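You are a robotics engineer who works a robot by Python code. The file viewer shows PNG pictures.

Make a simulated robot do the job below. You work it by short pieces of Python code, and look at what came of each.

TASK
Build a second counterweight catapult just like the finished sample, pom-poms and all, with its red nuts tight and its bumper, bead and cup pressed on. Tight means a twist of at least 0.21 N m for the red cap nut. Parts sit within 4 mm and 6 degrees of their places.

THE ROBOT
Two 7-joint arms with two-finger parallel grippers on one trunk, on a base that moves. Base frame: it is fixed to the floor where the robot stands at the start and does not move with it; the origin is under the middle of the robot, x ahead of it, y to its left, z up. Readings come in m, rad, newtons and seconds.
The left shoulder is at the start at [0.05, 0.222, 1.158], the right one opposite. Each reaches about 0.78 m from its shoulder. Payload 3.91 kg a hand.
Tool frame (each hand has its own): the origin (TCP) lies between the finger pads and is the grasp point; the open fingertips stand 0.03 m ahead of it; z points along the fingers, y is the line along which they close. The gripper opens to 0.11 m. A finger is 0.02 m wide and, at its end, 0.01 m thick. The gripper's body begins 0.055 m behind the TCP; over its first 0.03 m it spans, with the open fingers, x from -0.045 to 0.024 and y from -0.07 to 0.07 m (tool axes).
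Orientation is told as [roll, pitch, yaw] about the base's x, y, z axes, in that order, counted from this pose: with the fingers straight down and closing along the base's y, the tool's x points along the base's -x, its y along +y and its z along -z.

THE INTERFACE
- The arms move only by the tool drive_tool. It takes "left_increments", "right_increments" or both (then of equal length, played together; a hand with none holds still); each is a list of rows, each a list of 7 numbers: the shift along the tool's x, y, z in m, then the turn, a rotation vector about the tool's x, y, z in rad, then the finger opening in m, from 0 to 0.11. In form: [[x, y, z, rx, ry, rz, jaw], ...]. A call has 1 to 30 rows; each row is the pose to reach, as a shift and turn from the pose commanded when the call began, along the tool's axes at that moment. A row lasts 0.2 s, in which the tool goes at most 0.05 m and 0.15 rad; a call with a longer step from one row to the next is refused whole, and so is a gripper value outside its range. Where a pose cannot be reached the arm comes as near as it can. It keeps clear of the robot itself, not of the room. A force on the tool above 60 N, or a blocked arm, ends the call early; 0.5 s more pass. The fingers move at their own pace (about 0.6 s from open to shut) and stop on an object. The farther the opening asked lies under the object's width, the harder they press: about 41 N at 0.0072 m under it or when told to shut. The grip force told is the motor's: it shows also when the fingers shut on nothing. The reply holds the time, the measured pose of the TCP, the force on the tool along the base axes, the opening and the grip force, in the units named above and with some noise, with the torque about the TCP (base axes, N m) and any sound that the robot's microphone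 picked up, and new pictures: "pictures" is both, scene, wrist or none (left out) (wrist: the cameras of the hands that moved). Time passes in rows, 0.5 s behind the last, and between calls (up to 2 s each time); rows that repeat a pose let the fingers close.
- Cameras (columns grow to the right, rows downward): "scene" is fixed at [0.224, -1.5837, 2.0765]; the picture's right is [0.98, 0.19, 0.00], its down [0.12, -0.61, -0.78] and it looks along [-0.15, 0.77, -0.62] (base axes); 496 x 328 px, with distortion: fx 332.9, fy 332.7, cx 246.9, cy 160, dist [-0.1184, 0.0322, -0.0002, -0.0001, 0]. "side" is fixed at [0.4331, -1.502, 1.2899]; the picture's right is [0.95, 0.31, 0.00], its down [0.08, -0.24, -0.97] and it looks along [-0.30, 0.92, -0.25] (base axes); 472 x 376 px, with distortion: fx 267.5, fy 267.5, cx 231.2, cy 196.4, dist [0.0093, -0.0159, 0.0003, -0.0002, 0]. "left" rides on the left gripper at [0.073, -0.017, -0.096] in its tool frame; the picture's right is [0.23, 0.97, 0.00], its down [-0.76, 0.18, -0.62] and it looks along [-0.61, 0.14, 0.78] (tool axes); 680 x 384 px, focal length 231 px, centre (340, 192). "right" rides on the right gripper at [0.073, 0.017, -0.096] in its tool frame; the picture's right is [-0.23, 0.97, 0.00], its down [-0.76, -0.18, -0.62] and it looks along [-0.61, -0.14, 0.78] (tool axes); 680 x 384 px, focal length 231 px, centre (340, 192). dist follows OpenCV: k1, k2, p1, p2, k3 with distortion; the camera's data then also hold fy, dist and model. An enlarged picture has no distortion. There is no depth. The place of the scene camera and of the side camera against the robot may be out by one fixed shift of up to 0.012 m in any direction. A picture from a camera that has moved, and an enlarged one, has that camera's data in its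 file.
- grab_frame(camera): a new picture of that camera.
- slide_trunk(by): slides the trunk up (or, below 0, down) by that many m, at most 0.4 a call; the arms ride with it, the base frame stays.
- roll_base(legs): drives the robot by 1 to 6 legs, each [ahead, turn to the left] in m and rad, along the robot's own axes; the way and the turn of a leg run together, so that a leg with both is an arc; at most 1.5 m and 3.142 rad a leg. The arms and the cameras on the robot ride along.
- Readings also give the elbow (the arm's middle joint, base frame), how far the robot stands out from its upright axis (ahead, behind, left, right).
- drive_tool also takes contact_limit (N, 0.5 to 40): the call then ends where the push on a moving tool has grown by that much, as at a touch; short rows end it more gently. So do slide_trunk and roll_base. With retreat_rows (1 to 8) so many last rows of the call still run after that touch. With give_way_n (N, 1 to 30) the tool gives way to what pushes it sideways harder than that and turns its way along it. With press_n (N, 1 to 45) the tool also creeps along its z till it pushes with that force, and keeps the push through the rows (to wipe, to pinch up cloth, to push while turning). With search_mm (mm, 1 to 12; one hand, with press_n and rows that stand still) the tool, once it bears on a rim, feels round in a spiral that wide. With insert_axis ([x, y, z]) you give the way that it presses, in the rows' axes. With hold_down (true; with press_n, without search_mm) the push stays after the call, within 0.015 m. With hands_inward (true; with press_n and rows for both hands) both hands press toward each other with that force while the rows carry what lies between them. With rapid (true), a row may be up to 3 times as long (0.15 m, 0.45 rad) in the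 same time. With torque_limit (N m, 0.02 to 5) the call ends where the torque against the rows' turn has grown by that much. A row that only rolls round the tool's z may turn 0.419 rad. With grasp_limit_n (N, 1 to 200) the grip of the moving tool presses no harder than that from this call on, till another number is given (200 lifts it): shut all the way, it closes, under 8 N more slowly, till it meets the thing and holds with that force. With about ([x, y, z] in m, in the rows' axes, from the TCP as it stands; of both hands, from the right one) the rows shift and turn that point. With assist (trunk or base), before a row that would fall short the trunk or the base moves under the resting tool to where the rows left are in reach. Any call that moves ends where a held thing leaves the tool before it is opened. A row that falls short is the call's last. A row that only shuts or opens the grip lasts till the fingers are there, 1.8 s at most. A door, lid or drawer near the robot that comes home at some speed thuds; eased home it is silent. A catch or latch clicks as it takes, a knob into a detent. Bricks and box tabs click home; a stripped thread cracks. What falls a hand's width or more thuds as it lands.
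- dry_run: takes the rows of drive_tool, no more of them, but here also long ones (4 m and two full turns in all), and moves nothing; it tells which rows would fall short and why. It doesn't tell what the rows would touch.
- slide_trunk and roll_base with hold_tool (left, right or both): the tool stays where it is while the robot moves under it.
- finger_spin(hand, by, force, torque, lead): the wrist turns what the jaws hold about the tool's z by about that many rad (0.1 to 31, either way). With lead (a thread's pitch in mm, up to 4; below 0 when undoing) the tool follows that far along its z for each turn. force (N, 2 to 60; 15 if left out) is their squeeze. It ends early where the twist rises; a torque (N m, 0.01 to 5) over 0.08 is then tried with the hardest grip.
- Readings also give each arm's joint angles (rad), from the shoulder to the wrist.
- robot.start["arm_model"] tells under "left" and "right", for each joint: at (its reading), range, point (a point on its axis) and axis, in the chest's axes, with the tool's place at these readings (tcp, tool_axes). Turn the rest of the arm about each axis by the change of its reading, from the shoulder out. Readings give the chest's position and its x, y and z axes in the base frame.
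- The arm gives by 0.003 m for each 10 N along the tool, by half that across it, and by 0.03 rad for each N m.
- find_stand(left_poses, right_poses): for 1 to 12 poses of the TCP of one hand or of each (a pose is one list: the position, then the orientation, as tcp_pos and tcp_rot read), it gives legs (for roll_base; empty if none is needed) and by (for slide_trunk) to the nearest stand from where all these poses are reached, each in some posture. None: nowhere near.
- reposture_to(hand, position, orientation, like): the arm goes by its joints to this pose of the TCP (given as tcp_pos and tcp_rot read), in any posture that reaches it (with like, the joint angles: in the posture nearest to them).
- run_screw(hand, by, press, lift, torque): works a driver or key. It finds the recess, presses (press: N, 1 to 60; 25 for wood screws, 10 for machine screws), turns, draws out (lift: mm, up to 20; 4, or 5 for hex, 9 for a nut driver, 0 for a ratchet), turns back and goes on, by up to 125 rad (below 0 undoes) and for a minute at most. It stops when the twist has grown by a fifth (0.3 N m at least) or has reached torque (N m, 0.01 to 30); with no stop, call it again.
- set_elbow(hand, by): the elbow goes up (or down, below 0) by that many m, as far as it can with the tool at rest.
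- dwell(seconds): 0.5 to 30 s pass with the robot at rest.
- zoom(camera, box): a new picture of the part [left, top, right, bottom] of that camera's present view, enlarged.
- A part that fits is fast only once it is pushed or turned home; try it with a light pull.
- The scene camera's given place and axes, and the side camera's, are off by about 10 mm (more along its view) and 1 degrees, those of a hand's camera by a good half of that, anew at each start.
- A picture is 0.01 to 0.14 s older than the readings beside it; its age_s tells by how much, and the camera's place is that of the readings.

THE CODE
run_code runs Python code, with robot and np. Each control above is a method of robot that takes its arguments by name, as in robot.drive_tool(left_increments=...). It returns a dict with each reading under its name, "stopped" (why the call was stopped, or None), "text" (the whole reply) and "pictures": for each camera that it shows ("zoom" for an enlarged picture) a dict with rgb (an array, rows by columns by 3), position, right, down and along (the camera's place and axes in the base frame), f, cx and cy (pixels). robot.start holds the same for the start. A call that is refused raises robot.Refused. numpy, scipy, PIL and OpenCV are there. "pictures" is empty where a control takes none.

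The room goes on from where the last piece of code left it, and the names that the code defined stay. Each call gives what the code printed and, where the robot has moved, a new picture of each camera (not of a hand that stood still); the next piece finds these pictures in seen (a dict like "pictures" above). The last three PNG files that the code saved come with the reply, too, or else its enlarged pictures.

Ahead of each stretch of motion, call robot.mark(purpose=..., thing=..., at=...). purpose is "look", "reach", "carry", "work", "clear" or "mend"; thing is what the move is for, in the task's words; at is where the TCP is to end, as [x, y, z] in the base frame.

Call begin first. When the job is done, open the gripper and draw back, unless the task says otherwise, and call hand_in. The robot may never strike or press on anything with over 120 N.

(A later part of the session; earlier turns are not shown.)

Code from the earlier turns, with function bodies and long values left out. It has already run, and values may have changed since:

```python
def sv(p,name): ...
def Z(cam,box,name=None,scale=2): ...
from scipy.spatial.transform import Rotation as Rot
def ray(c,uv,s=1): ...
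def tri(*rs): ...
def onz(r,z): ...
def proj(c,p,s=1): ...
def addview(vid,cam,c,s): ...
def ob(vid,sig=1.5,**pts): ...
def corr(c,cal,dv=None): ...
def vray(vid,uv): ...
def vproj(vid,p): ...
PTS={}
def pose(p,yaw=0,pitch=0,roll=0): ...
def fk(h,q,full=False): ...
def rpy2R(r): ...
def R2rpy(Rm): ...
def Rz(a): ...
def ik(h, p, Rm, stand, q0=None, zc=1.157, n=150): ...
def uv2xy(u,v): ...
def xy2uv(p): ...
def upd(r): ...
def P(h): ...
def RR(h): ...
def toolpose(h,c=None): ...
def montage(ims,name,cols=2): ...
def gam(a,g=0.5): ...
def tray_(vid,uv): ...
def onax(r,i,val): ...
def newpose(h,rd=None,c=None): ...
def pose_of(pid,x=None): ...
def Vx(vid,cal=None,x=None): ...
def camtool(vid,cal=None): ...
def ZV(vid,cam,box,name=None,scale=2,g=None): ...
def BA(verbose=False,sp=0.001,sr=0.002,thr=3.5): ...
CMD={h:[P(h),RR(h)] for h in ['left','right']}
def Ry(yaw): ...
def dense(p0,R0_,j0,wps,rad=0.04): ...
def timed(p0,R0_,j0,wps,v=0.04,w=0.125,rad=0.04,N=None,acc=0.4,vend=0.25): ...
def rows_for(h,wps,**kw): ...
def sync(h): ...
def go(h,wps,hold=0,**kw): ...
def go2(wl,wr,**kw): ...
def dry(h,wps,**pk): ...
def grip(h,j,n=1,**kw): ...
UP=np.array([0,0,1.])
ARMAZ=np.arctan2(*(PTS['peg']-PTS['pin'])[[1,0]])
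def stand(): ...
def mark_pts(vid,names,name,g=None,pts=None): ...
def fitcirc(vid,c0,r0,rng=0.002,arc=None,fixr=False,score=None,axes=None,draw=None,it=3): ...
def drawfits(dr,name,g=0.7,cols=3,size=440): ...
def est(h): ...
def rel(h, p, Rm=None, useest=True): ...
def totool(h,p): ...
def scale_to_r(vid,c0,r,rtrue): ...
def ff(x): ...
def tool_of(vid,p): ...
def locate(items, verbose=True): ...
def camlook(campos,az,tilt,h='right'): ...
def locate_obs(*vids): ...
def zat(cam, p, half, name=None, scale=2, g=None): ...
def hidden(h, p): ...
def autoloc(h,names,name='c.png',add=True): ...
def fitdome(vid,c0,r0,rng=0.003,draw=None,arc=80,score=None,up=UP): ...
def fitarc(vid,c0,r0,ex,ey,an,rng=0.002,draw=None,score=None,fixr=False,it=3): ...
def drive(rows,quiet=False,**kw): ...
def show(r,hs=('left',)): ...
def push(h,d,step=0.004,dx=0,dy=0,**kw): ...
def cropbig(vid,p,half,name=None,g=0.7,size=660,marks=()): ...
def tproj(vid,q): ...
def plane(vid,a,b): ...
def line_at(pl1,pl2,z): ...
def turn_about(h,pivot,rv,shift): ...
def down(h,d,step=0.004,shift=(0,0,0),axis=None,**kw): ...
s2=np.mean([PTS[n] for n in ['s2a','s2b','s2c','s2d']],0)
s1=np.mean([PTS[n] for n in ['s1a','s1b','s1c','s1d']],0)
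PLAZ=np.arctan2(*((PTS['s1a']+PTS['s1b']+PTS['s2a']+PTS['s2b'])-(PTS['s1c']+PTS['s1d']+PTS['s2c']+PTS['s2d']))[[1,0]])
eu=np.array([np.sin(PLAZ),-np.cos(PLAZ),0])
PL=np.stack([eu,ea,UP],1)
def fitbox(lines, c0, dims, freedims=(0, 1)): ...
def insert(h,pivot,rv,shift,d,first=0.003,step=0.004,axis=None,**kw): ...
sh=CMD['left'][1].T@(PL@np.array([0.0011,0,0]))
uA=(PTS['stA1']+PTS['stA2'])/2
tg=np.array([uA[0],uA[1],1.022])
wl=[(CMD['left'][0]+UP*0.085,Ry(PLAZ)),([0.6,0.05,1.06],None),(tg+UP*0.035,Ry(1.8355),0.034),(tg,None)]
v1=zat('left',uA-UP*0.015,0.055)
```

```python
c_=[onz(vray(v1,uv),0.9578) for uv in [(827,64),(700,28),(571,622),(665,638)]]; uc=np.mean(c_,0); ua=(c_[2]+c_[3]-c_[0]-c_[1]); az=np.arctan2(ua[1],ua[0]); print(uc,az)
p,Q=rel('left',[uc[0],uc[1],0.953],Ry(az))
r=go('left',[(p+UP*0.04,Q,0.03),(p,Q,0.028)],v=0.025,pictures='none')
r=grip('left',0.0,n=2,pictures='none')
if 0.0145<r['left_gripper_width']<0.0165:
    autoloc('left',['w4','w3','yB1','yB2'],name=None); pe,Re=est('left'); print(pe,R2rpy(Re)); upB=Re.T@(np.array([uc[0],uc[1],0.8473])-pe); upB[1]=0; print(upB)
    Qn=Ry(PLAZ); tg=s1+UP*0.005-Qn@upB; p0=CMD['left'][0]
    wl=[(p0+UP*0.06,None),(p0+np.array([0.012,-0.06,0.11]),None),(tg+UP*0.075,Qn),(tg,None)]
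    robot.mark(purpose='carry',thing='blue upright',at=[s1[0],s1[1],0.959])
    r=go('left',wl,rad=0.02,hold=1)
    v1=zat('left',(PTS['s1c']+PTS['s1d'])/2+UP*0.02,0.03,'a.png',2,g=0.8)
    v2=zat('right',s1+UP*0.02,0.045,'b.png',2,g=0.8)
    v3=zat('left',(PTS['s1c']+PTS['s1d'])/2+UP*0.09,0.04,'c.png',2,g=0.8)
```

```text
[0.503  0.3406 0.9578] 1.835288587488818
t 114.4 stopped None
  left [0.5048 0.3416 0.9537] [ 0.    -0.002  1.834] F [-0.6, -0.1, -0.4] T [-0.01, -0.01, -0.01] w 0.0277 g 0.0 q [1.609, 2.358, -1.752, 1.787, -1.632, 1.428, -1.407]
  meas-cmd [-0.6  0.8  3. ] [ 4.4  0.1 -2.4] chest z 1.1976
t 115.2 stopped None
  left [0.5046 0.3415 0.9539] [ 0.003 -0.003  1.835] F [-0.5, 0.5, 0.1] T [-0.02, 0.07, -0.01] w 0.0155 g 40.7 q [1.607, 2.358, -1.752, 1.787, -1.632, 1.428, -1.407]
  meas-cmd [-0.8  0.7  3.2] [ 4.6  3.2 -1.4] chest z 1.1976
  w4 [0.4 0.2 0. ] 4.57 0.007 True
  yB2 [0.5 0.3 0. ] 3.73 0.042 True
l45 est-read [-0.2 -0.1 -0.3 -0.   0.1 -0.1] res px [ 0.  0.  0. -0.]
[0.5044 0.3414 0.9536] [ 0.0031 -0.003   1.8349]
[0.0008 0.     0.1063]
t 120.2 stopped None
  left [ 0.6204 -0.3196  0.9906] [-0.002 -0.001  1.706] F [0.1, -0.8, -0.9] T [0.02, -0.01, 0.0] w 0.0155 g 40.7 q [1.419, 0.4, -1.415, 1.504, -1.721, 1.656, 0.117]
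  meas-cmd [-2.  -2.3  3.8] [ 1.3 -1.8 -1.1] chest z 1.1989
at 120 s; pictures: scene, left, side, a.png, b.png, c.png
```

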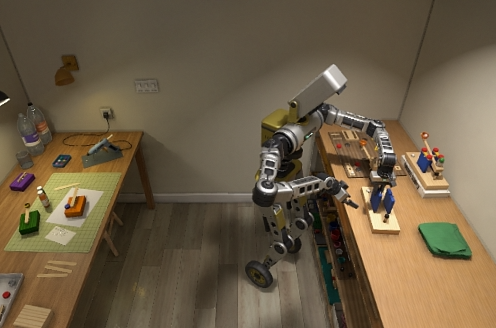

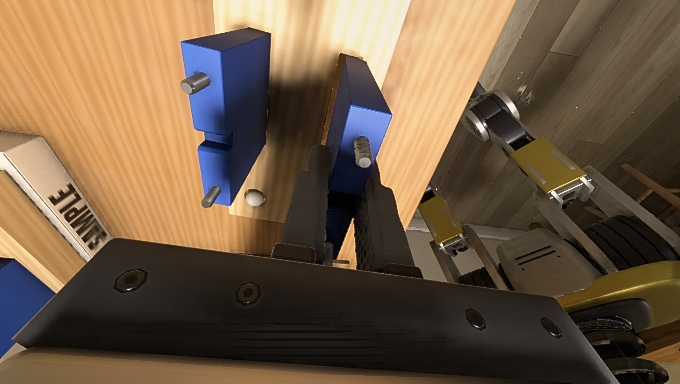

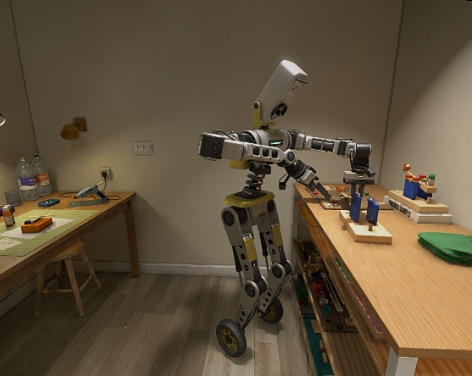

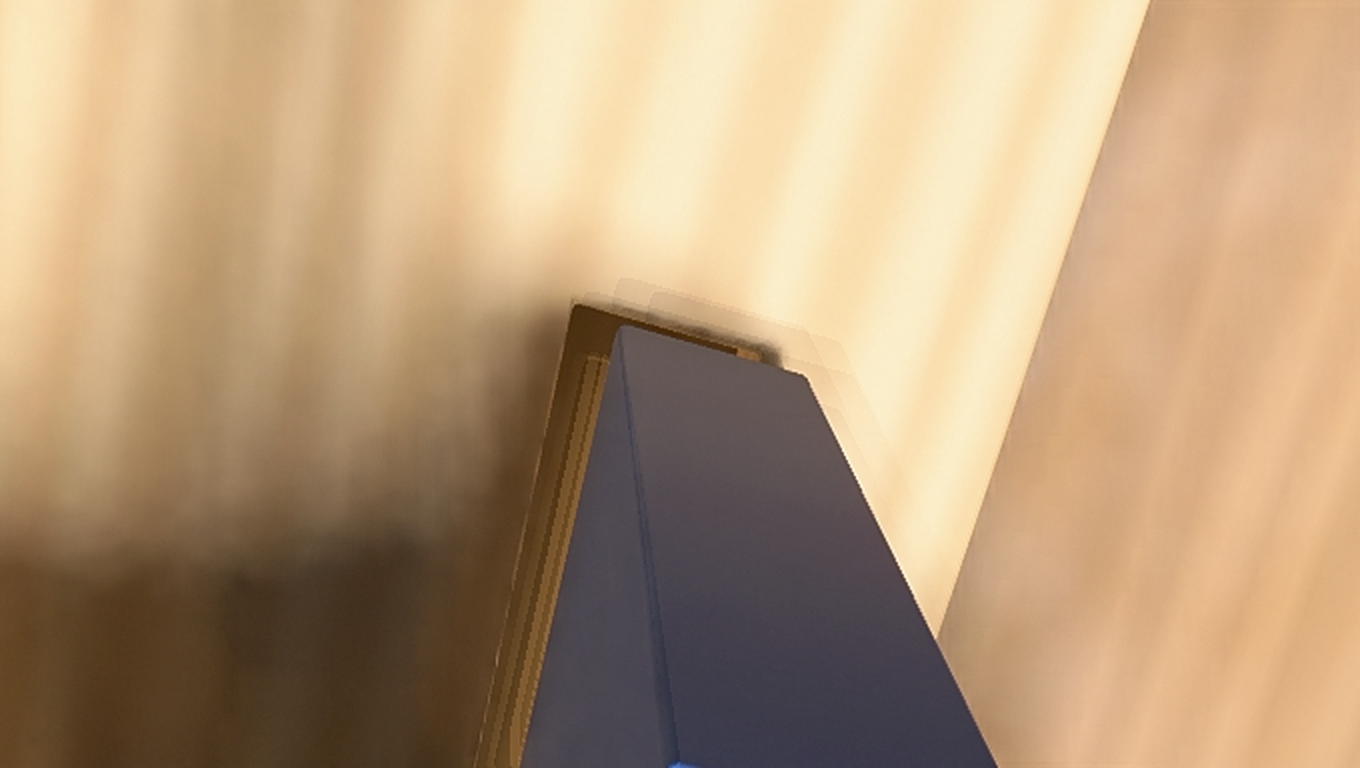

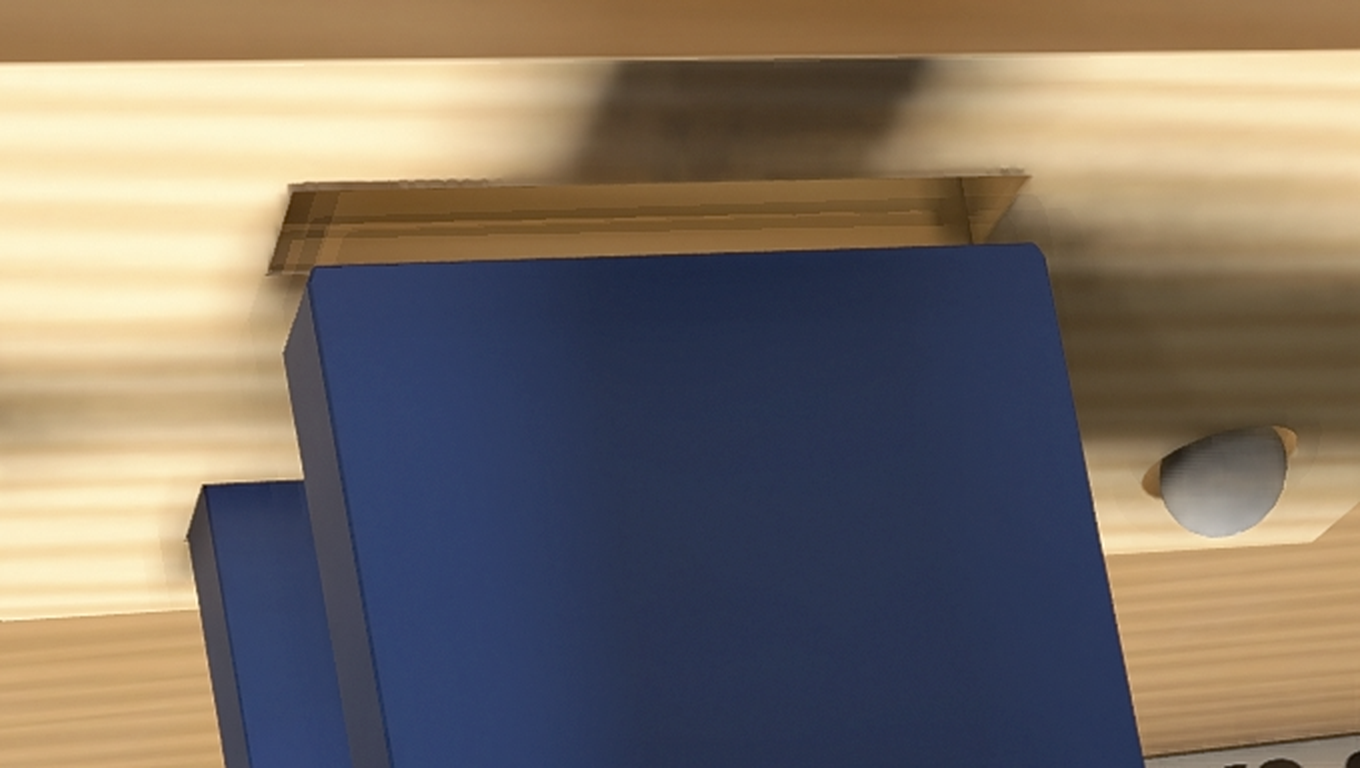

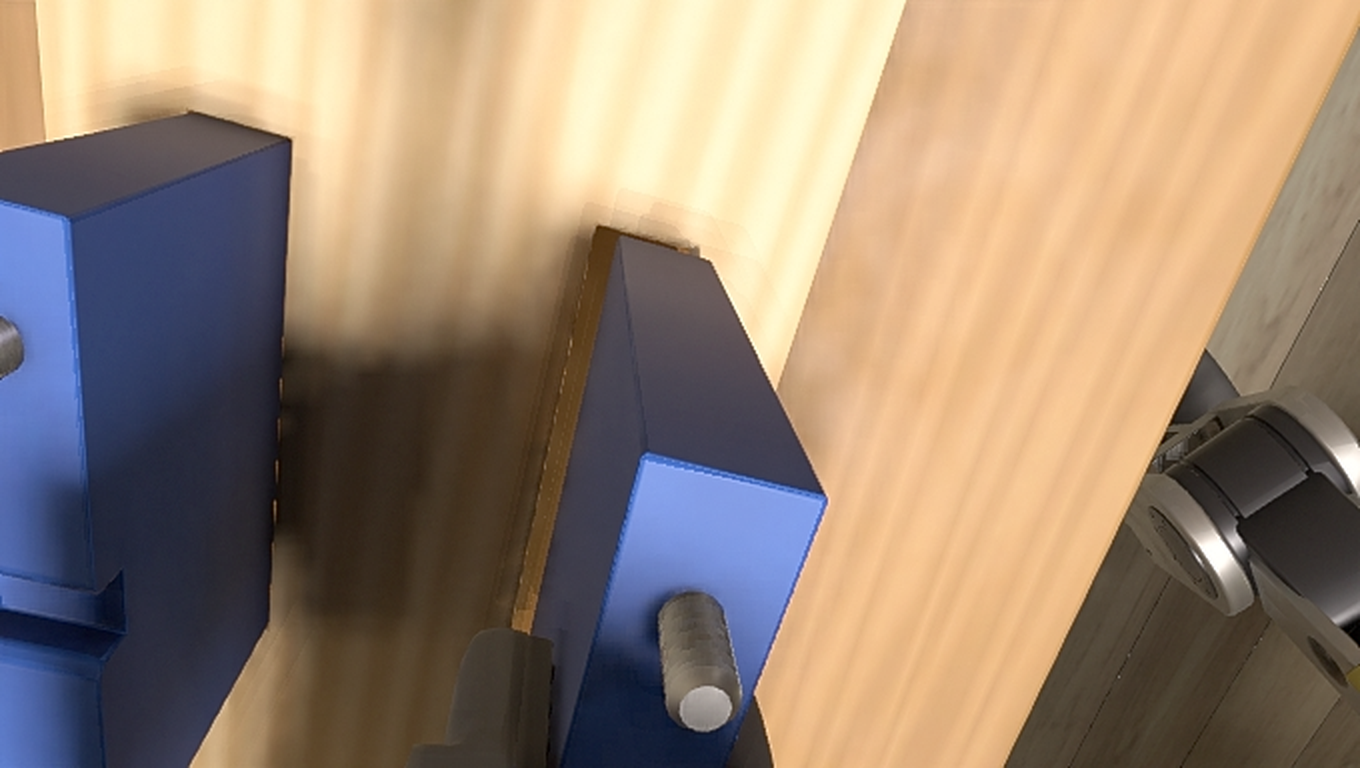

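```python
ob(v1,sig=2.5,s1c=(573,300),s1d=(763,353)); ob(v3,sig=2,s2c=(187,110),s2d=(293,138)); locate_obs(v1,v3)
ob(v2,sig=2,s1d=(289,185),s1a=(1031,175),s1c=(265,276),s2d=(203,484),c2=(1313,542)); locate_obs(v2)
lines=[(v2,[(310,282),(393,768)],(-1,-1,0),(-1,-1,1)),(v2,[(1046,260),(1145,768)],(-1,1,0),(-1,1,1)),(v2,[(318,268),(1030,243)],(-1,-1,0.004),(-1,1,0.004)),(v2,[(283,356),(351,768)],(1,-1,0),(1,-1,1)),
 (v1,[(807,377),(999,768)],(-1,-1,0),(-1,-1,1)),(v1,[(621,335),(676,760)],(1,-1,0),(1,-1,1)),(v1,[(617,332),(521,768)],(1,-1,0.008),(1,1,0.008)),
 (v3,[(646,453),(827,494)],(1,-1,1),(-1,-1,1)),(v3,[(828,500),(754,690)],(-1,-1,1),(-1,1,1)),(v3,[(642,457),(563,768)],(1,-1,1),(1,1,1))]
x=fitbox(lines,s1,[0.0158,0.0895,0.1105])
p=CMD['left'][0]-PL@np.array([x[0],x[1],x[2]-0.0028])
r=go('left',[(p,None)],v=0.005,pictures='none')
v1=zat('left',(PTS['s1c']+PTS['s1d'])/2+UP*0.02,0.03,'a.png',2,g=0.8)
v2=zat('right',s1+UP*0.02,0.045,'b.png',2,g=0.8)
```

```text
l46 est-read [-0.8  0.8 -1.3  0.2  0.1  0.2] res px [ 3.8  2.4 -2.8 -2.   1.5  0.6 -2.5 -1.1]
r36 est-read [ 0.7  0.7  0.8 -0.8 -0.1 -0.3] res px [ 0.9  6.4 -0.5 -0.5  1.7 -4.9 -3.5  0.8  0.2 -0.5]
off(u,a,z) mm [-2.98 -1.05  9.81] rot mrad [ 4.5  1.2 -0. ] dims [15.3  89.77] res [-2.5 -5.6  1.2 -1.5  4.9 -2.   0.  -0.8 -3.6  1.1  0.2 -2.8  1.2  1.   0.2 -3.3  0.7  1.6  3.1 -0.2]
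t 121.3 stopped None
  left [ 0.6216 -0.3158  0.9803] [-0.002 -0.001  1.706] F [-0.9, -0.3, -1.3] T [0.0, -0.03, 0.02] w 0.0155 g 41.0 q [1.405, 0.41, -1.424, 1.499, -1.731, 1.639, 0.101]
  meas-cmd [-3.6  0.1  0.5] [ 1.3 -1.8 -1.1] chest z 1.1989
at 121 s; pictures: scene, left, side, a.png, b.png
```

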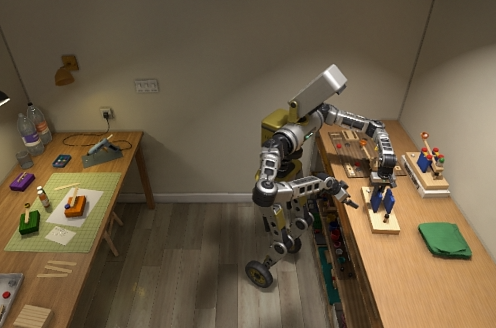

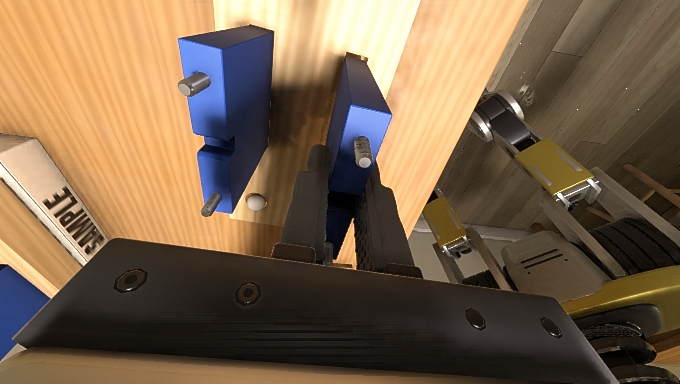

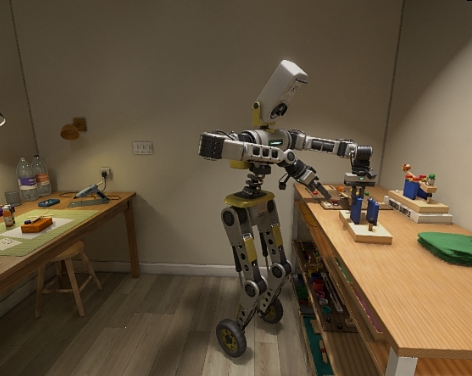

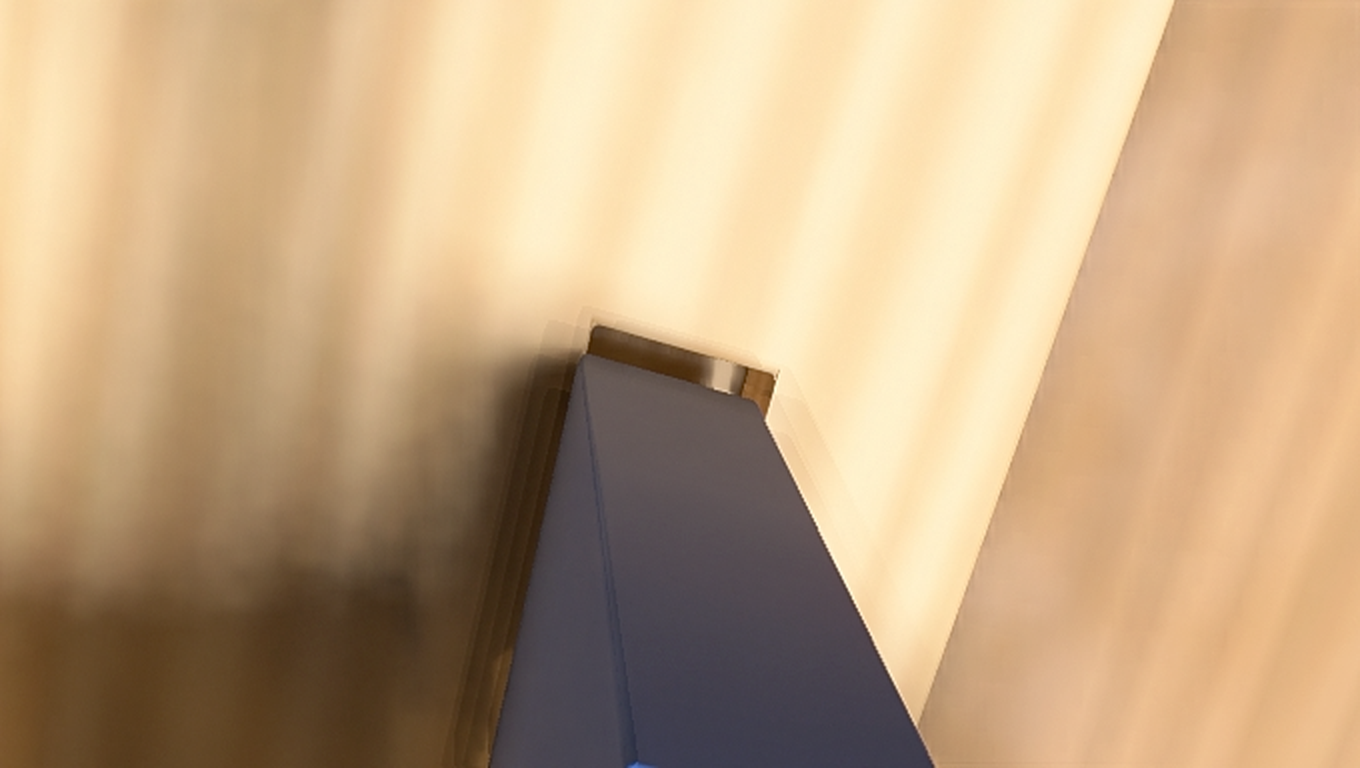

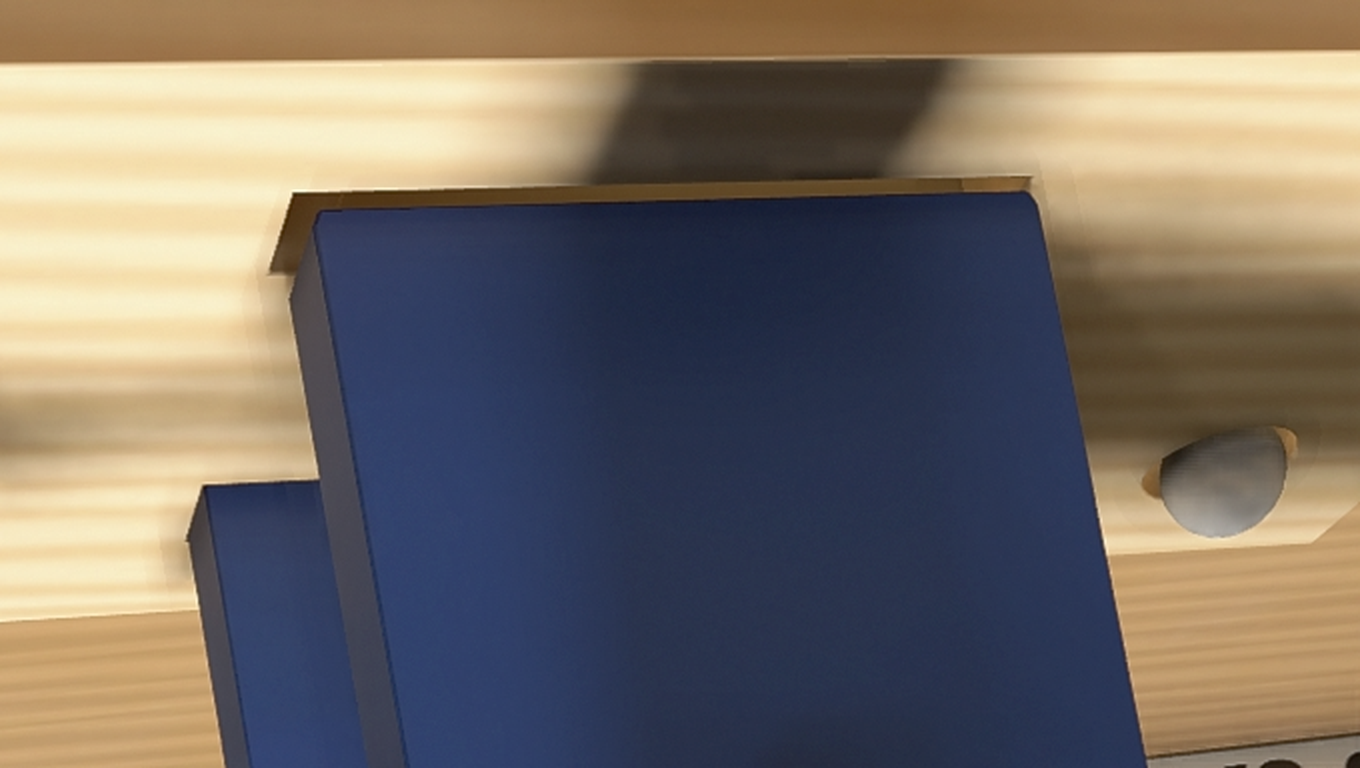

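```python
sh=CMD['left'][1].T@(PL@np.array([-0.0004,-0.0014,0])); dz=CMD['left'][1].T@-UP
rows=[[*map(float,sh+dz*s),0,0,0,0.0] for s in [0,0.0005,0.002,0.004,0.007,0.011,0.015,0.019,0.023,0.027,0.031]]
r=drive({'left':rows},contact_limit=7)
v1=zat('left',(PTS['s1c']+PTS['s1d'])/2+UP*0.02,0.03,'a.png',1.5,g=0.8)
v2=zat('right',s1+UP*0.04,0.06,'b.png',2,g=0.8)
```

```text
t 124.1 stopped stopped in row 11 (left hand): the force on the tool changed by as much as was asked; the commanded pose now lies on the row's line, as far along as the tool got
  left [ 0.6226 -0.3189  0.9597] [-0.002 -0.002  1.706] F [-0.7, -0.6, 0.4] T [0.1, 0.05, 0.0] w 0.0155 g 41.4 q [1.372, 0.401, -1.443, 1.484, -1.761, 1.604, 0.096]
  meas-cmd [-2.4 -1.6  0.6] [ 2.3 -1.7 -1.1] chest z 1.1988
at 124 s; pictures: scene, left, side, a.png, b.png
```

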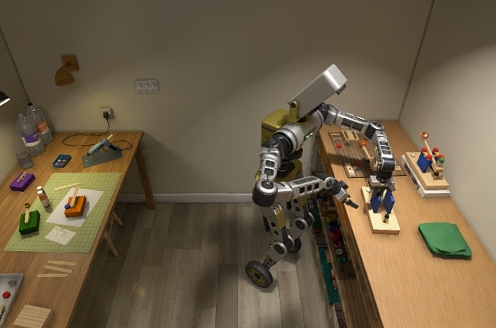

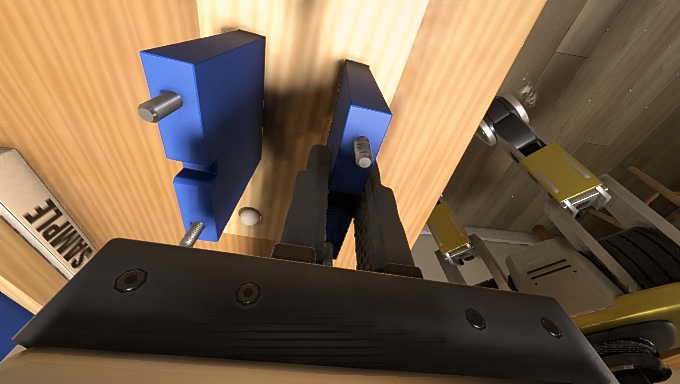

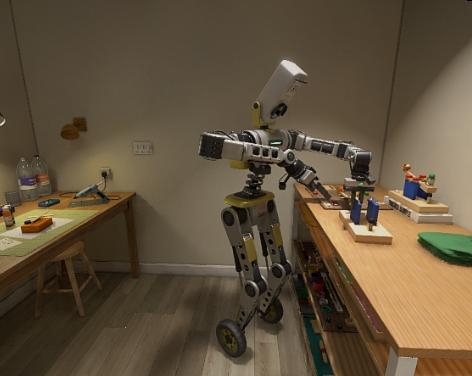

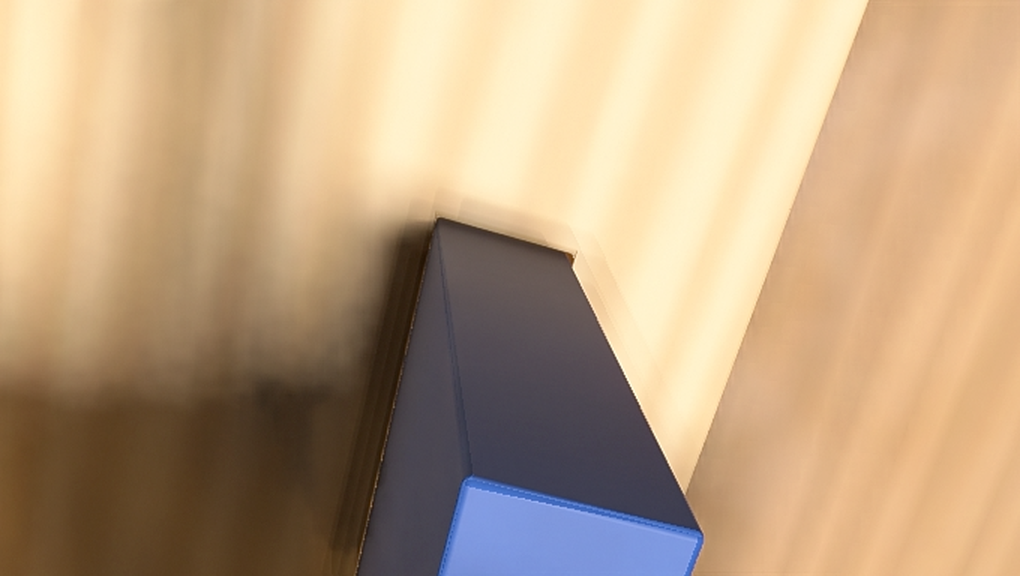

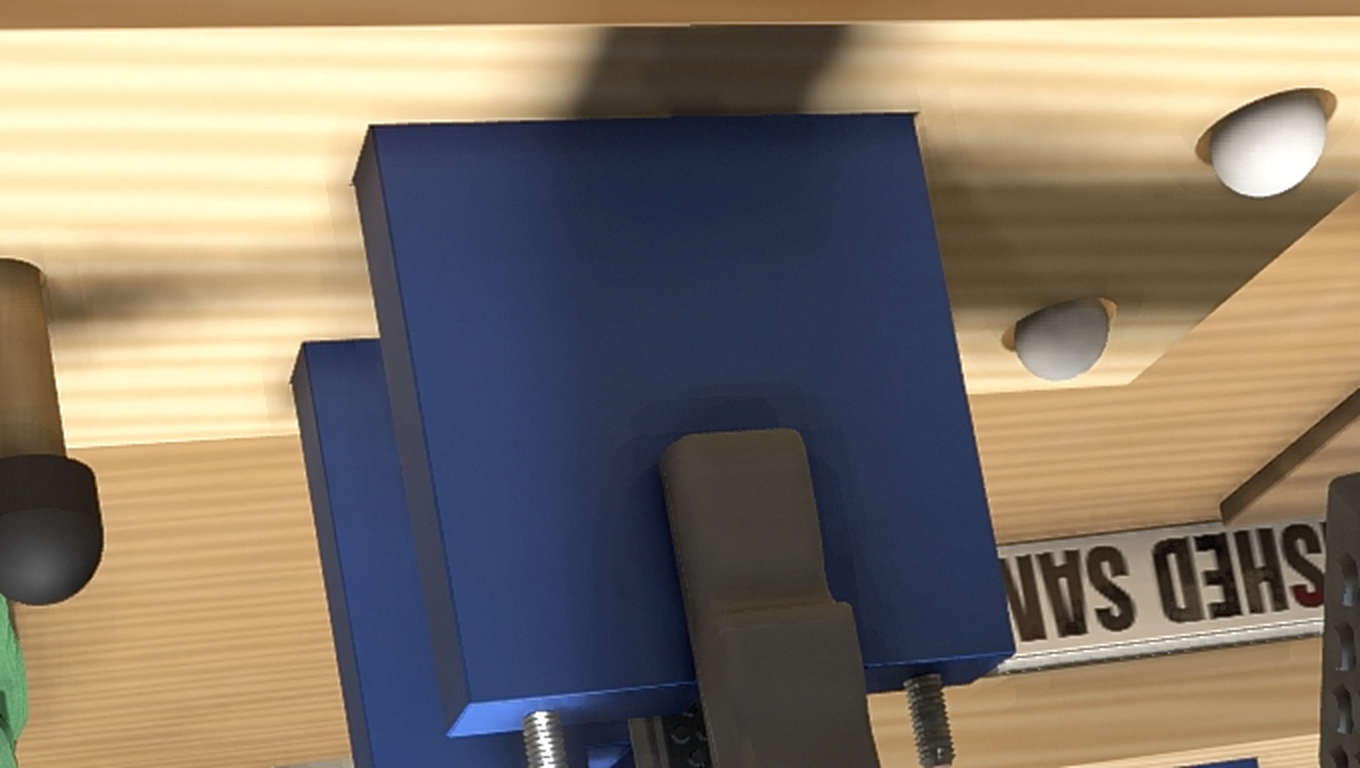

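```python
robot.mark(purpose='clear',thing='blue upright',at=[0.623,-0.319,1.04])
r=grip('left',0.032,pictures='none')
da=np.array([np.cos(ARMAZ),np.sin(ARMAZ),0]); gp=PTS['pin']+da*0.046; tg=np.array([gp[0],gp[1],0.94])
wl=[(CMD['left'][0]+UP*0.08,Ry(PLAZ)),(tg+UP*0.09,Ry(ARMAZ),0.032),(tg,None)]
robot.mark(purpose='reach',thing='catapult arm',at=[gp[0],gp[1],0.891])
r=go('left',wl,v=0.045,rad=0.025,hold=1)
autoloc('left',['w1','w2','w4','w3','yA1','yA2'],name=None)
piv=PTS['pin']+da*0.07; piv[2]=0.865
v1=zat('left',piv-da*0.02,0.06,'a.png',2,g=0.8)
v2=zat('right',(s1+s2)/2+UP*0.09,0.04,'b.png',2,g=0.7)
```

```text
t 124.6 stopped None
  left [ 0.6228 -0.3173  0.9599] [-0.002 -0.002  1.706] F [-0.4, -0.4, 0.4] T [0.0, 0.02, -0.04] w 0.0318 g 0.1 q [1.372, 0.401, -1.443, 1.48, -1.761, 1.604, 0.093]
  meas-cmd [-2.2  0.   0.8] [ 2.3 -1.7 -1.1] chest z 1.1989
t 128.1 stopped None
  left [0.6449 0.0758 0.9385] [ 0.001 -0.005  1.829] F [-0.4, 0.4, -0.1] T [0.01, 0.03, 0.0] w 0.0318 g 0.0 q [1.134, 1.609, -1.388, 1.962, -1.656, 1.335, -0.483]
  meas-cmd [-2.  -1.2 -1.5] [ 4.6  2.3 -5.9] chest z 1.1989
  w1 [ 0.4 -0.1  0. ] 4.56 0.001 True
  w2 [ 1.2 -0.3  0. ] 4.56 0.031 True
l49 est-read [-0.9  0.2 -0.3  0.3 -0.3  2.4] res px [-0.1 -0.4  0.1  0.5]
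at 128 s; pictures: scene, left, side, a.png, b.png
```

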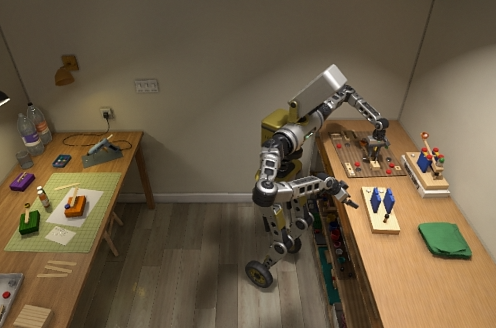

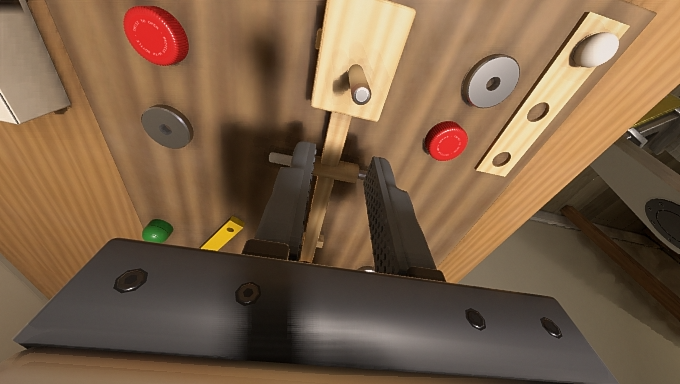

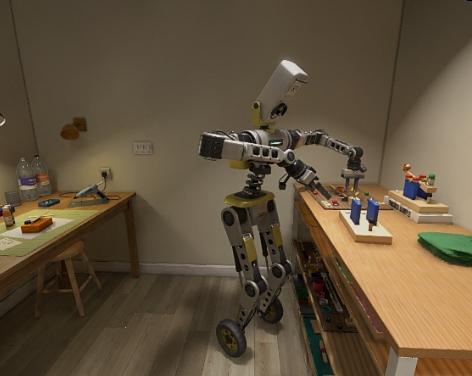

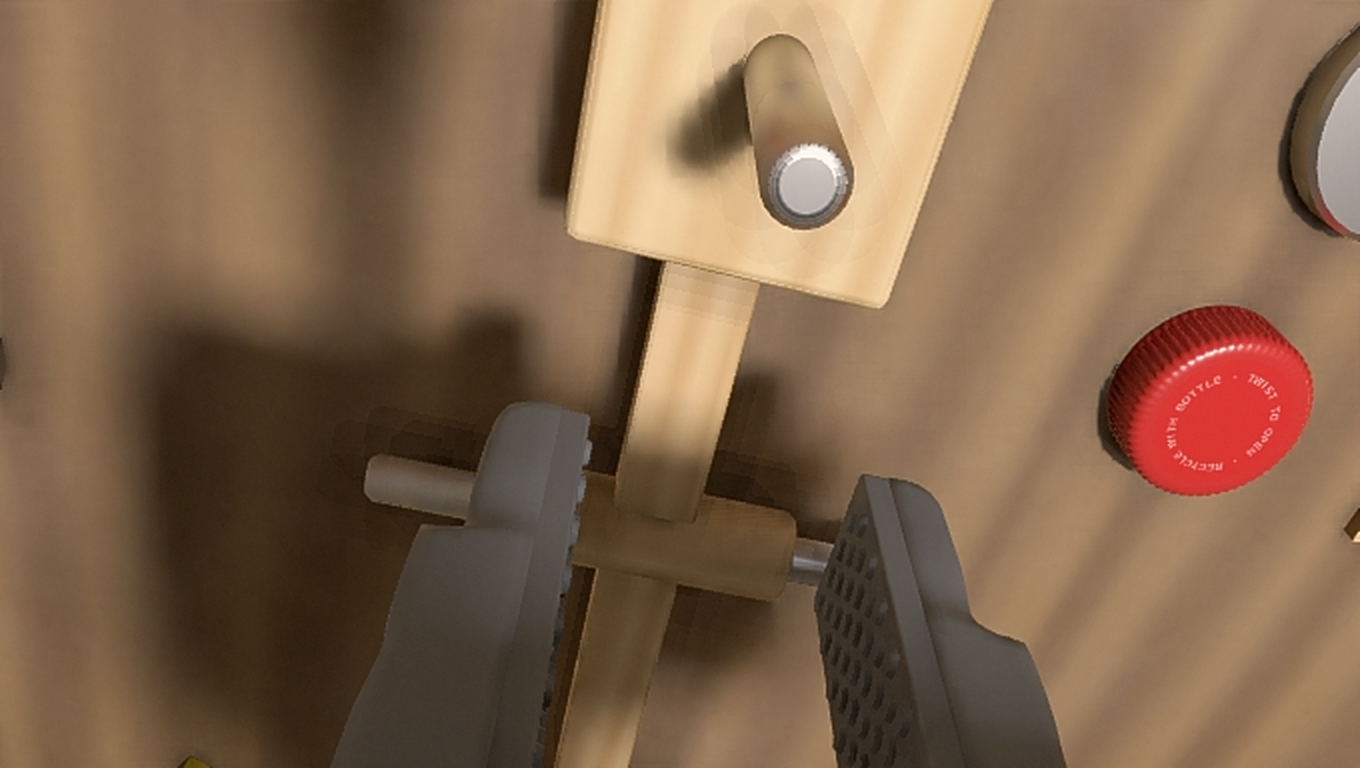

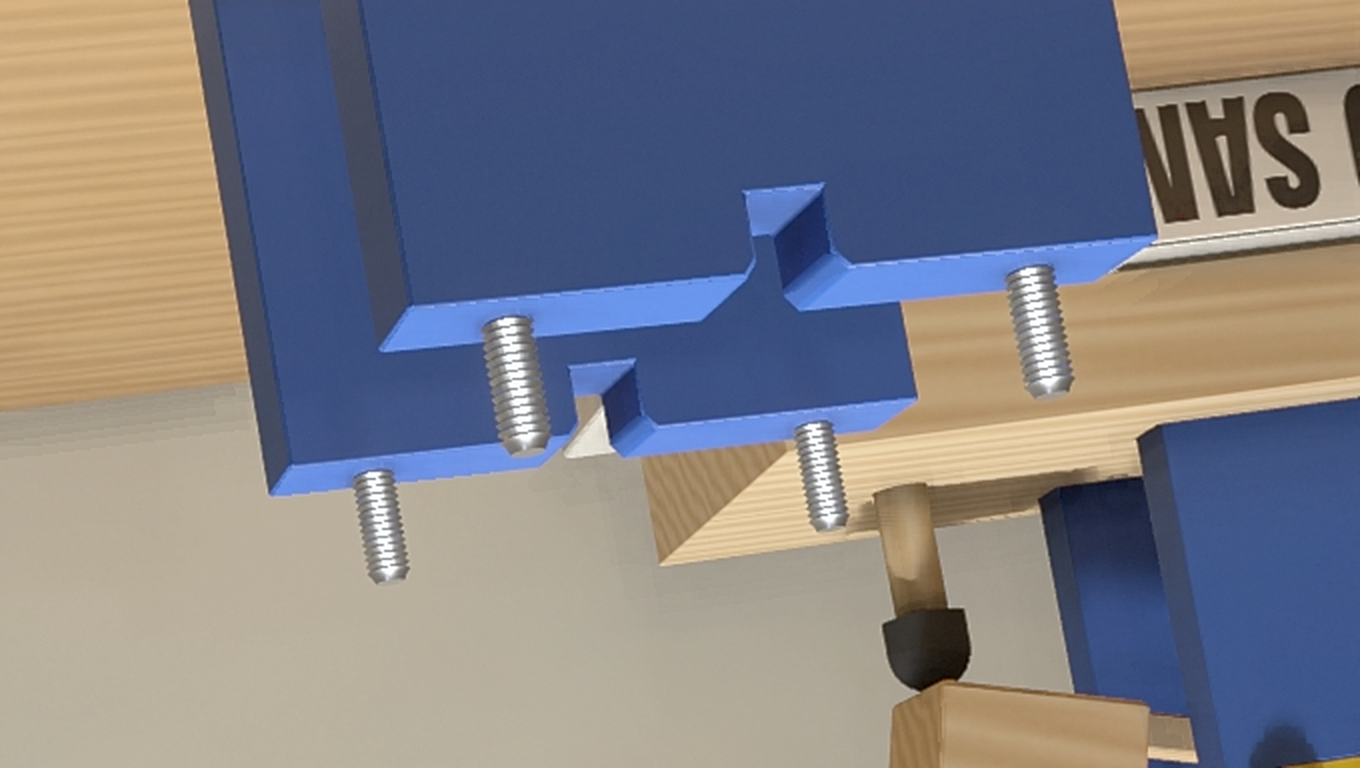

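```python
vstud=v2; ob(vstud,sig=2,m1a=(526,447),m1b=(1050,390),m2a=(389,578),m2b=(828,525))
zb=0.8703
Lp=[onz(vray(v1,uv),zb) for uv in [(666,262),(555,768)]]; Rp=[onz(vray(v1,uv),zb) for uv in [(760,285),(632,768)]]
b0=(Lp[0]+Rp[0])/2; b1=(Lp[1]+Rp[1])/2; da=(b1-b0)/np.linalg.norm(b1-b0); azm=np.arctan2(da[1],da[0]); du=np.array([da[1],-da[0],0])
print('az',azm,'beam width',(Lp[0]-Rp[0])@du,(Lp[1]-Rp[1])@du)
# axle height from the earlier side view
a0=onz(vray(v1,(366,478)),0.8653); a1=onz(vray(v1,(815,563)),0.8653)
print('axle',(a0-b0)@da,(a1-b0)@da,(a0-b0)@du, tri(vray('d3',(665,357)),vray(v1,(366,478))), tri(vray('f2',(1105,185)),vray(v1,(366,478))))
piv=b0+da*((a0+a1)/2-b0)@da if False else b0+da*(((a0+a1)/2-b0)@da); piv[2]=0.8653
for n,uv,z in [('blkL',(567,235),0.889),('blkR',(887,308),0.889),('pin',(808,187),0.9302),('hubend',(789,557),0.8653),('hubnear',(750,503),0.8653)]:
    q=onz(vray(v1,uv),z)-piv; print(n,q@du,q@da)
print(piv)
```

```text
az 1.837347368227255 beam width 0.01377981701520314 0.014862393066536179
axle 0.04822682129126452 0.047720472502298564 0.04765499239622922 (array([0.6839, 0.1214, 0.8652]), [0.0007, 0.0007]) (array([0.6839, 0.1205, 0.8662]), [0.0005, 0.0005])
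blkL 0.020311058382705454 -0.0551922679087379
blkR -0.020837586019726243 -0.055359014347950784
pin -0.0002766944243554823 -0.0781657669737096
hubend -0.025102405713840082 -0.000441602570006331
hubnear -0.01565439242223105 -0.009537943185499666
[0.6383 0.1078 0.8653]
at 128 s; pictures: none, as the robot has not moved
```

```python
gp=piv-da*0.024
p,Q=rel('left',[gp[0],gp[1],0.8885],Ry(azm))
r=go('left',[(p+UP*0.03,Q,0.028),(p,Q,0.026)],v=0.02,pictures='none')
r=grip('left',0.0,n=2,pictures='none')
if 0.012<r['left_gripper_width']<0.016:
    autoloc('left',['w1','w2'],name=None); pe,Re=est('left'); print(pe,R2rpy(Re)); pivT=Re.T@(piv-pe); pivT[1]=0; print(pivT)
    vg=zat('left',piv-da*0.02,0.06,'c.png',1.5,g=0.8)
    mid=(s1+s2)/2; ZT=0.9641
    TILT=np.radians(12); Qn=Rot.from_rotvec(eu*TILT).as_matrix()@Ry(PLAZ); print('x axis',Qn[:,0])
    tg=np.array([mid[0],mid[1],ZT+0.016])-Qn@pivT; p0=CMD['left'][0]
    wl=[(p0+UP*0.07,None),(p0+np.array([0.003,-0.07,0.155]),None),(tg+UP*0.05,Qn),(tg,None)]
    dry('left',wl,rad=0.02)
```

```text
t 129.7 stopped None
  left [0.6471 0.0855 0.8902] [0.001 0.005 1.838] F [0.0, -0.6, 0.0] T [0.02, 0.01, -0.02] w 0.0266 g 0.2 q [1.045, 1.578, -1.456, 1.888, -1.698, 1.18, -0.504]
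  meas-cmd [-0.4 -0.2 -0.1] [-0.2  1.6 -2.8] chest z 1.1989
t 130.5 stopped None
  left [0.6472 0.0855 0.8903] [0.    0.003 1.838] F [0.0, 0.0, 0.7] T [0.05, -0.06, -0.03] w 0.0129 g 41.1 q [1.047, 1.578, -1.454, 1.89, -1.698, 1.18, -0.504]
  meas-cmd [-0.3 -0.2 -0. ] [ 2.   1.2 -2.8] chest z 1.1989
  w1 [ 0.9 -0.3  0. ] 4.55 0.002 True
  w2 [1.6 0.1 0. ] 4.3 0.214 False
l50 est-read [-0.5  0.4  0.4 -0.   0.1 -0.1] res px [0. 0.]
[0.6467 0.0859 0.8907] [0.0001 0.003  1.8379]
[-0.0234  0.      0.0253]
x axis [ 0.1329 -0.9691 -0.2079]
17 rows: every row is in reach
at 131 s; pictures: scene, left, side, c.png
```

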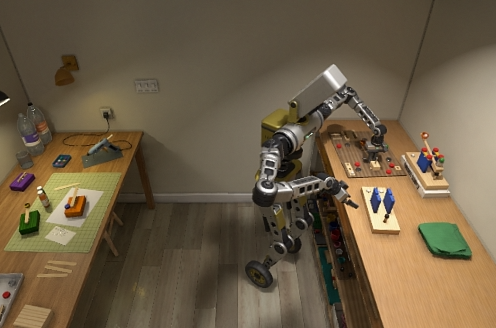

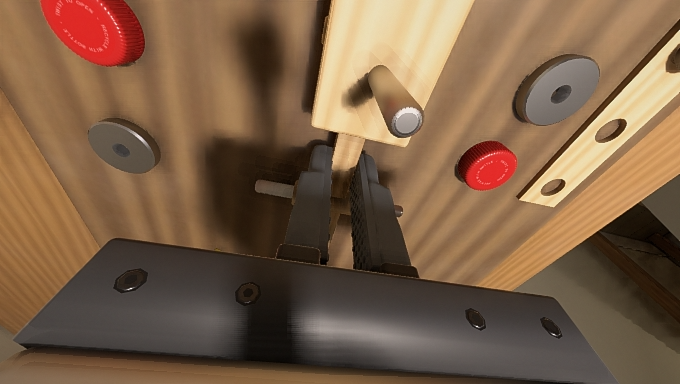

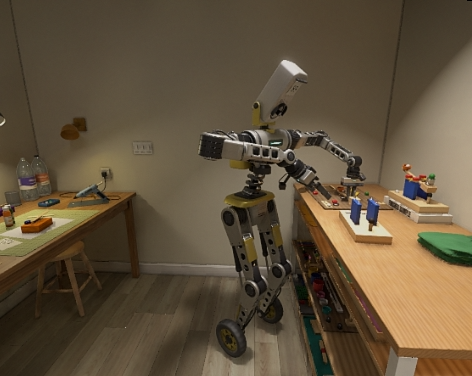

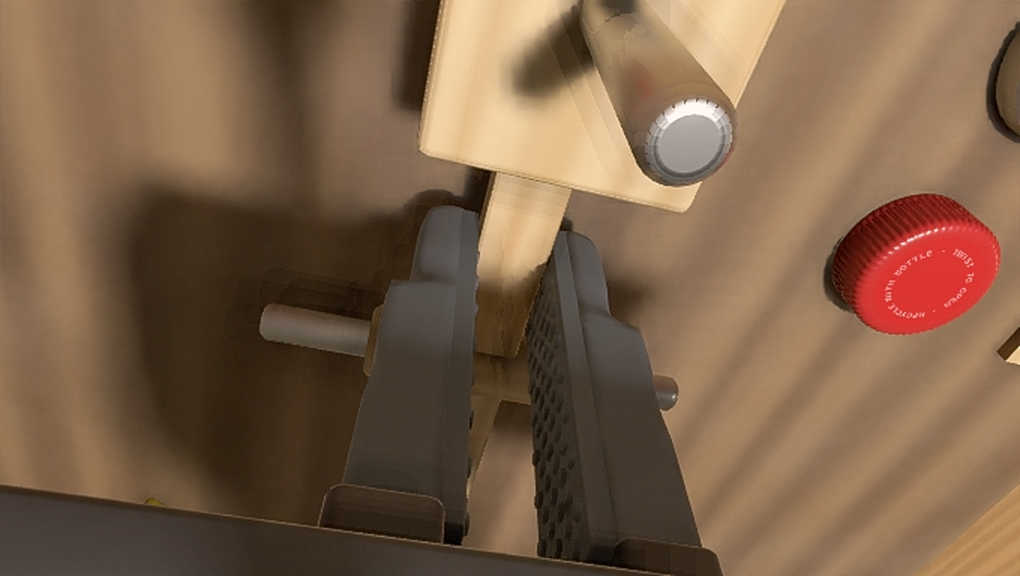

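```python
robot.mark(purpose='carry',thing='catapult arm',at=(tg-UP*0.021).tolist())
r=go('left',wl,rad=0.02,v=0.035,hold=1)
pe,Re=est('left'); pv=pe+Re@pivT; print(pv)
v1=zat('left',mid+UP*0.095,0.045,'a.png',2,g=0.7)
v2=zat('right',mid+UP*0.10,0.04,'b.png',2,g=0.7)
v3=zat('right',mid+UP*0.08,0.11,'c.png',1.5,g=0.8)
```

```text
t 134.6 stopped None
  left [ 0.658  -0.3427  1.0022] [-0.002 -0.211  1.705] F [-0.7, -0.8, -1.5] T [-0.02, 0.0, 0.0] w 0.0129 g 41.3 q [1.58, 0.148, -1.621, 1.025, -1.562, 1.744, -0.101]
  meas-cmd [-1.9 -1.3  2.2] [ 1.8 -1.7 -2.5] chest z 1.196
[ 0.6543 -0.3148  0.9823]
at 135 s; pictures: scene, left, side, a.png, b.png, c.png
```

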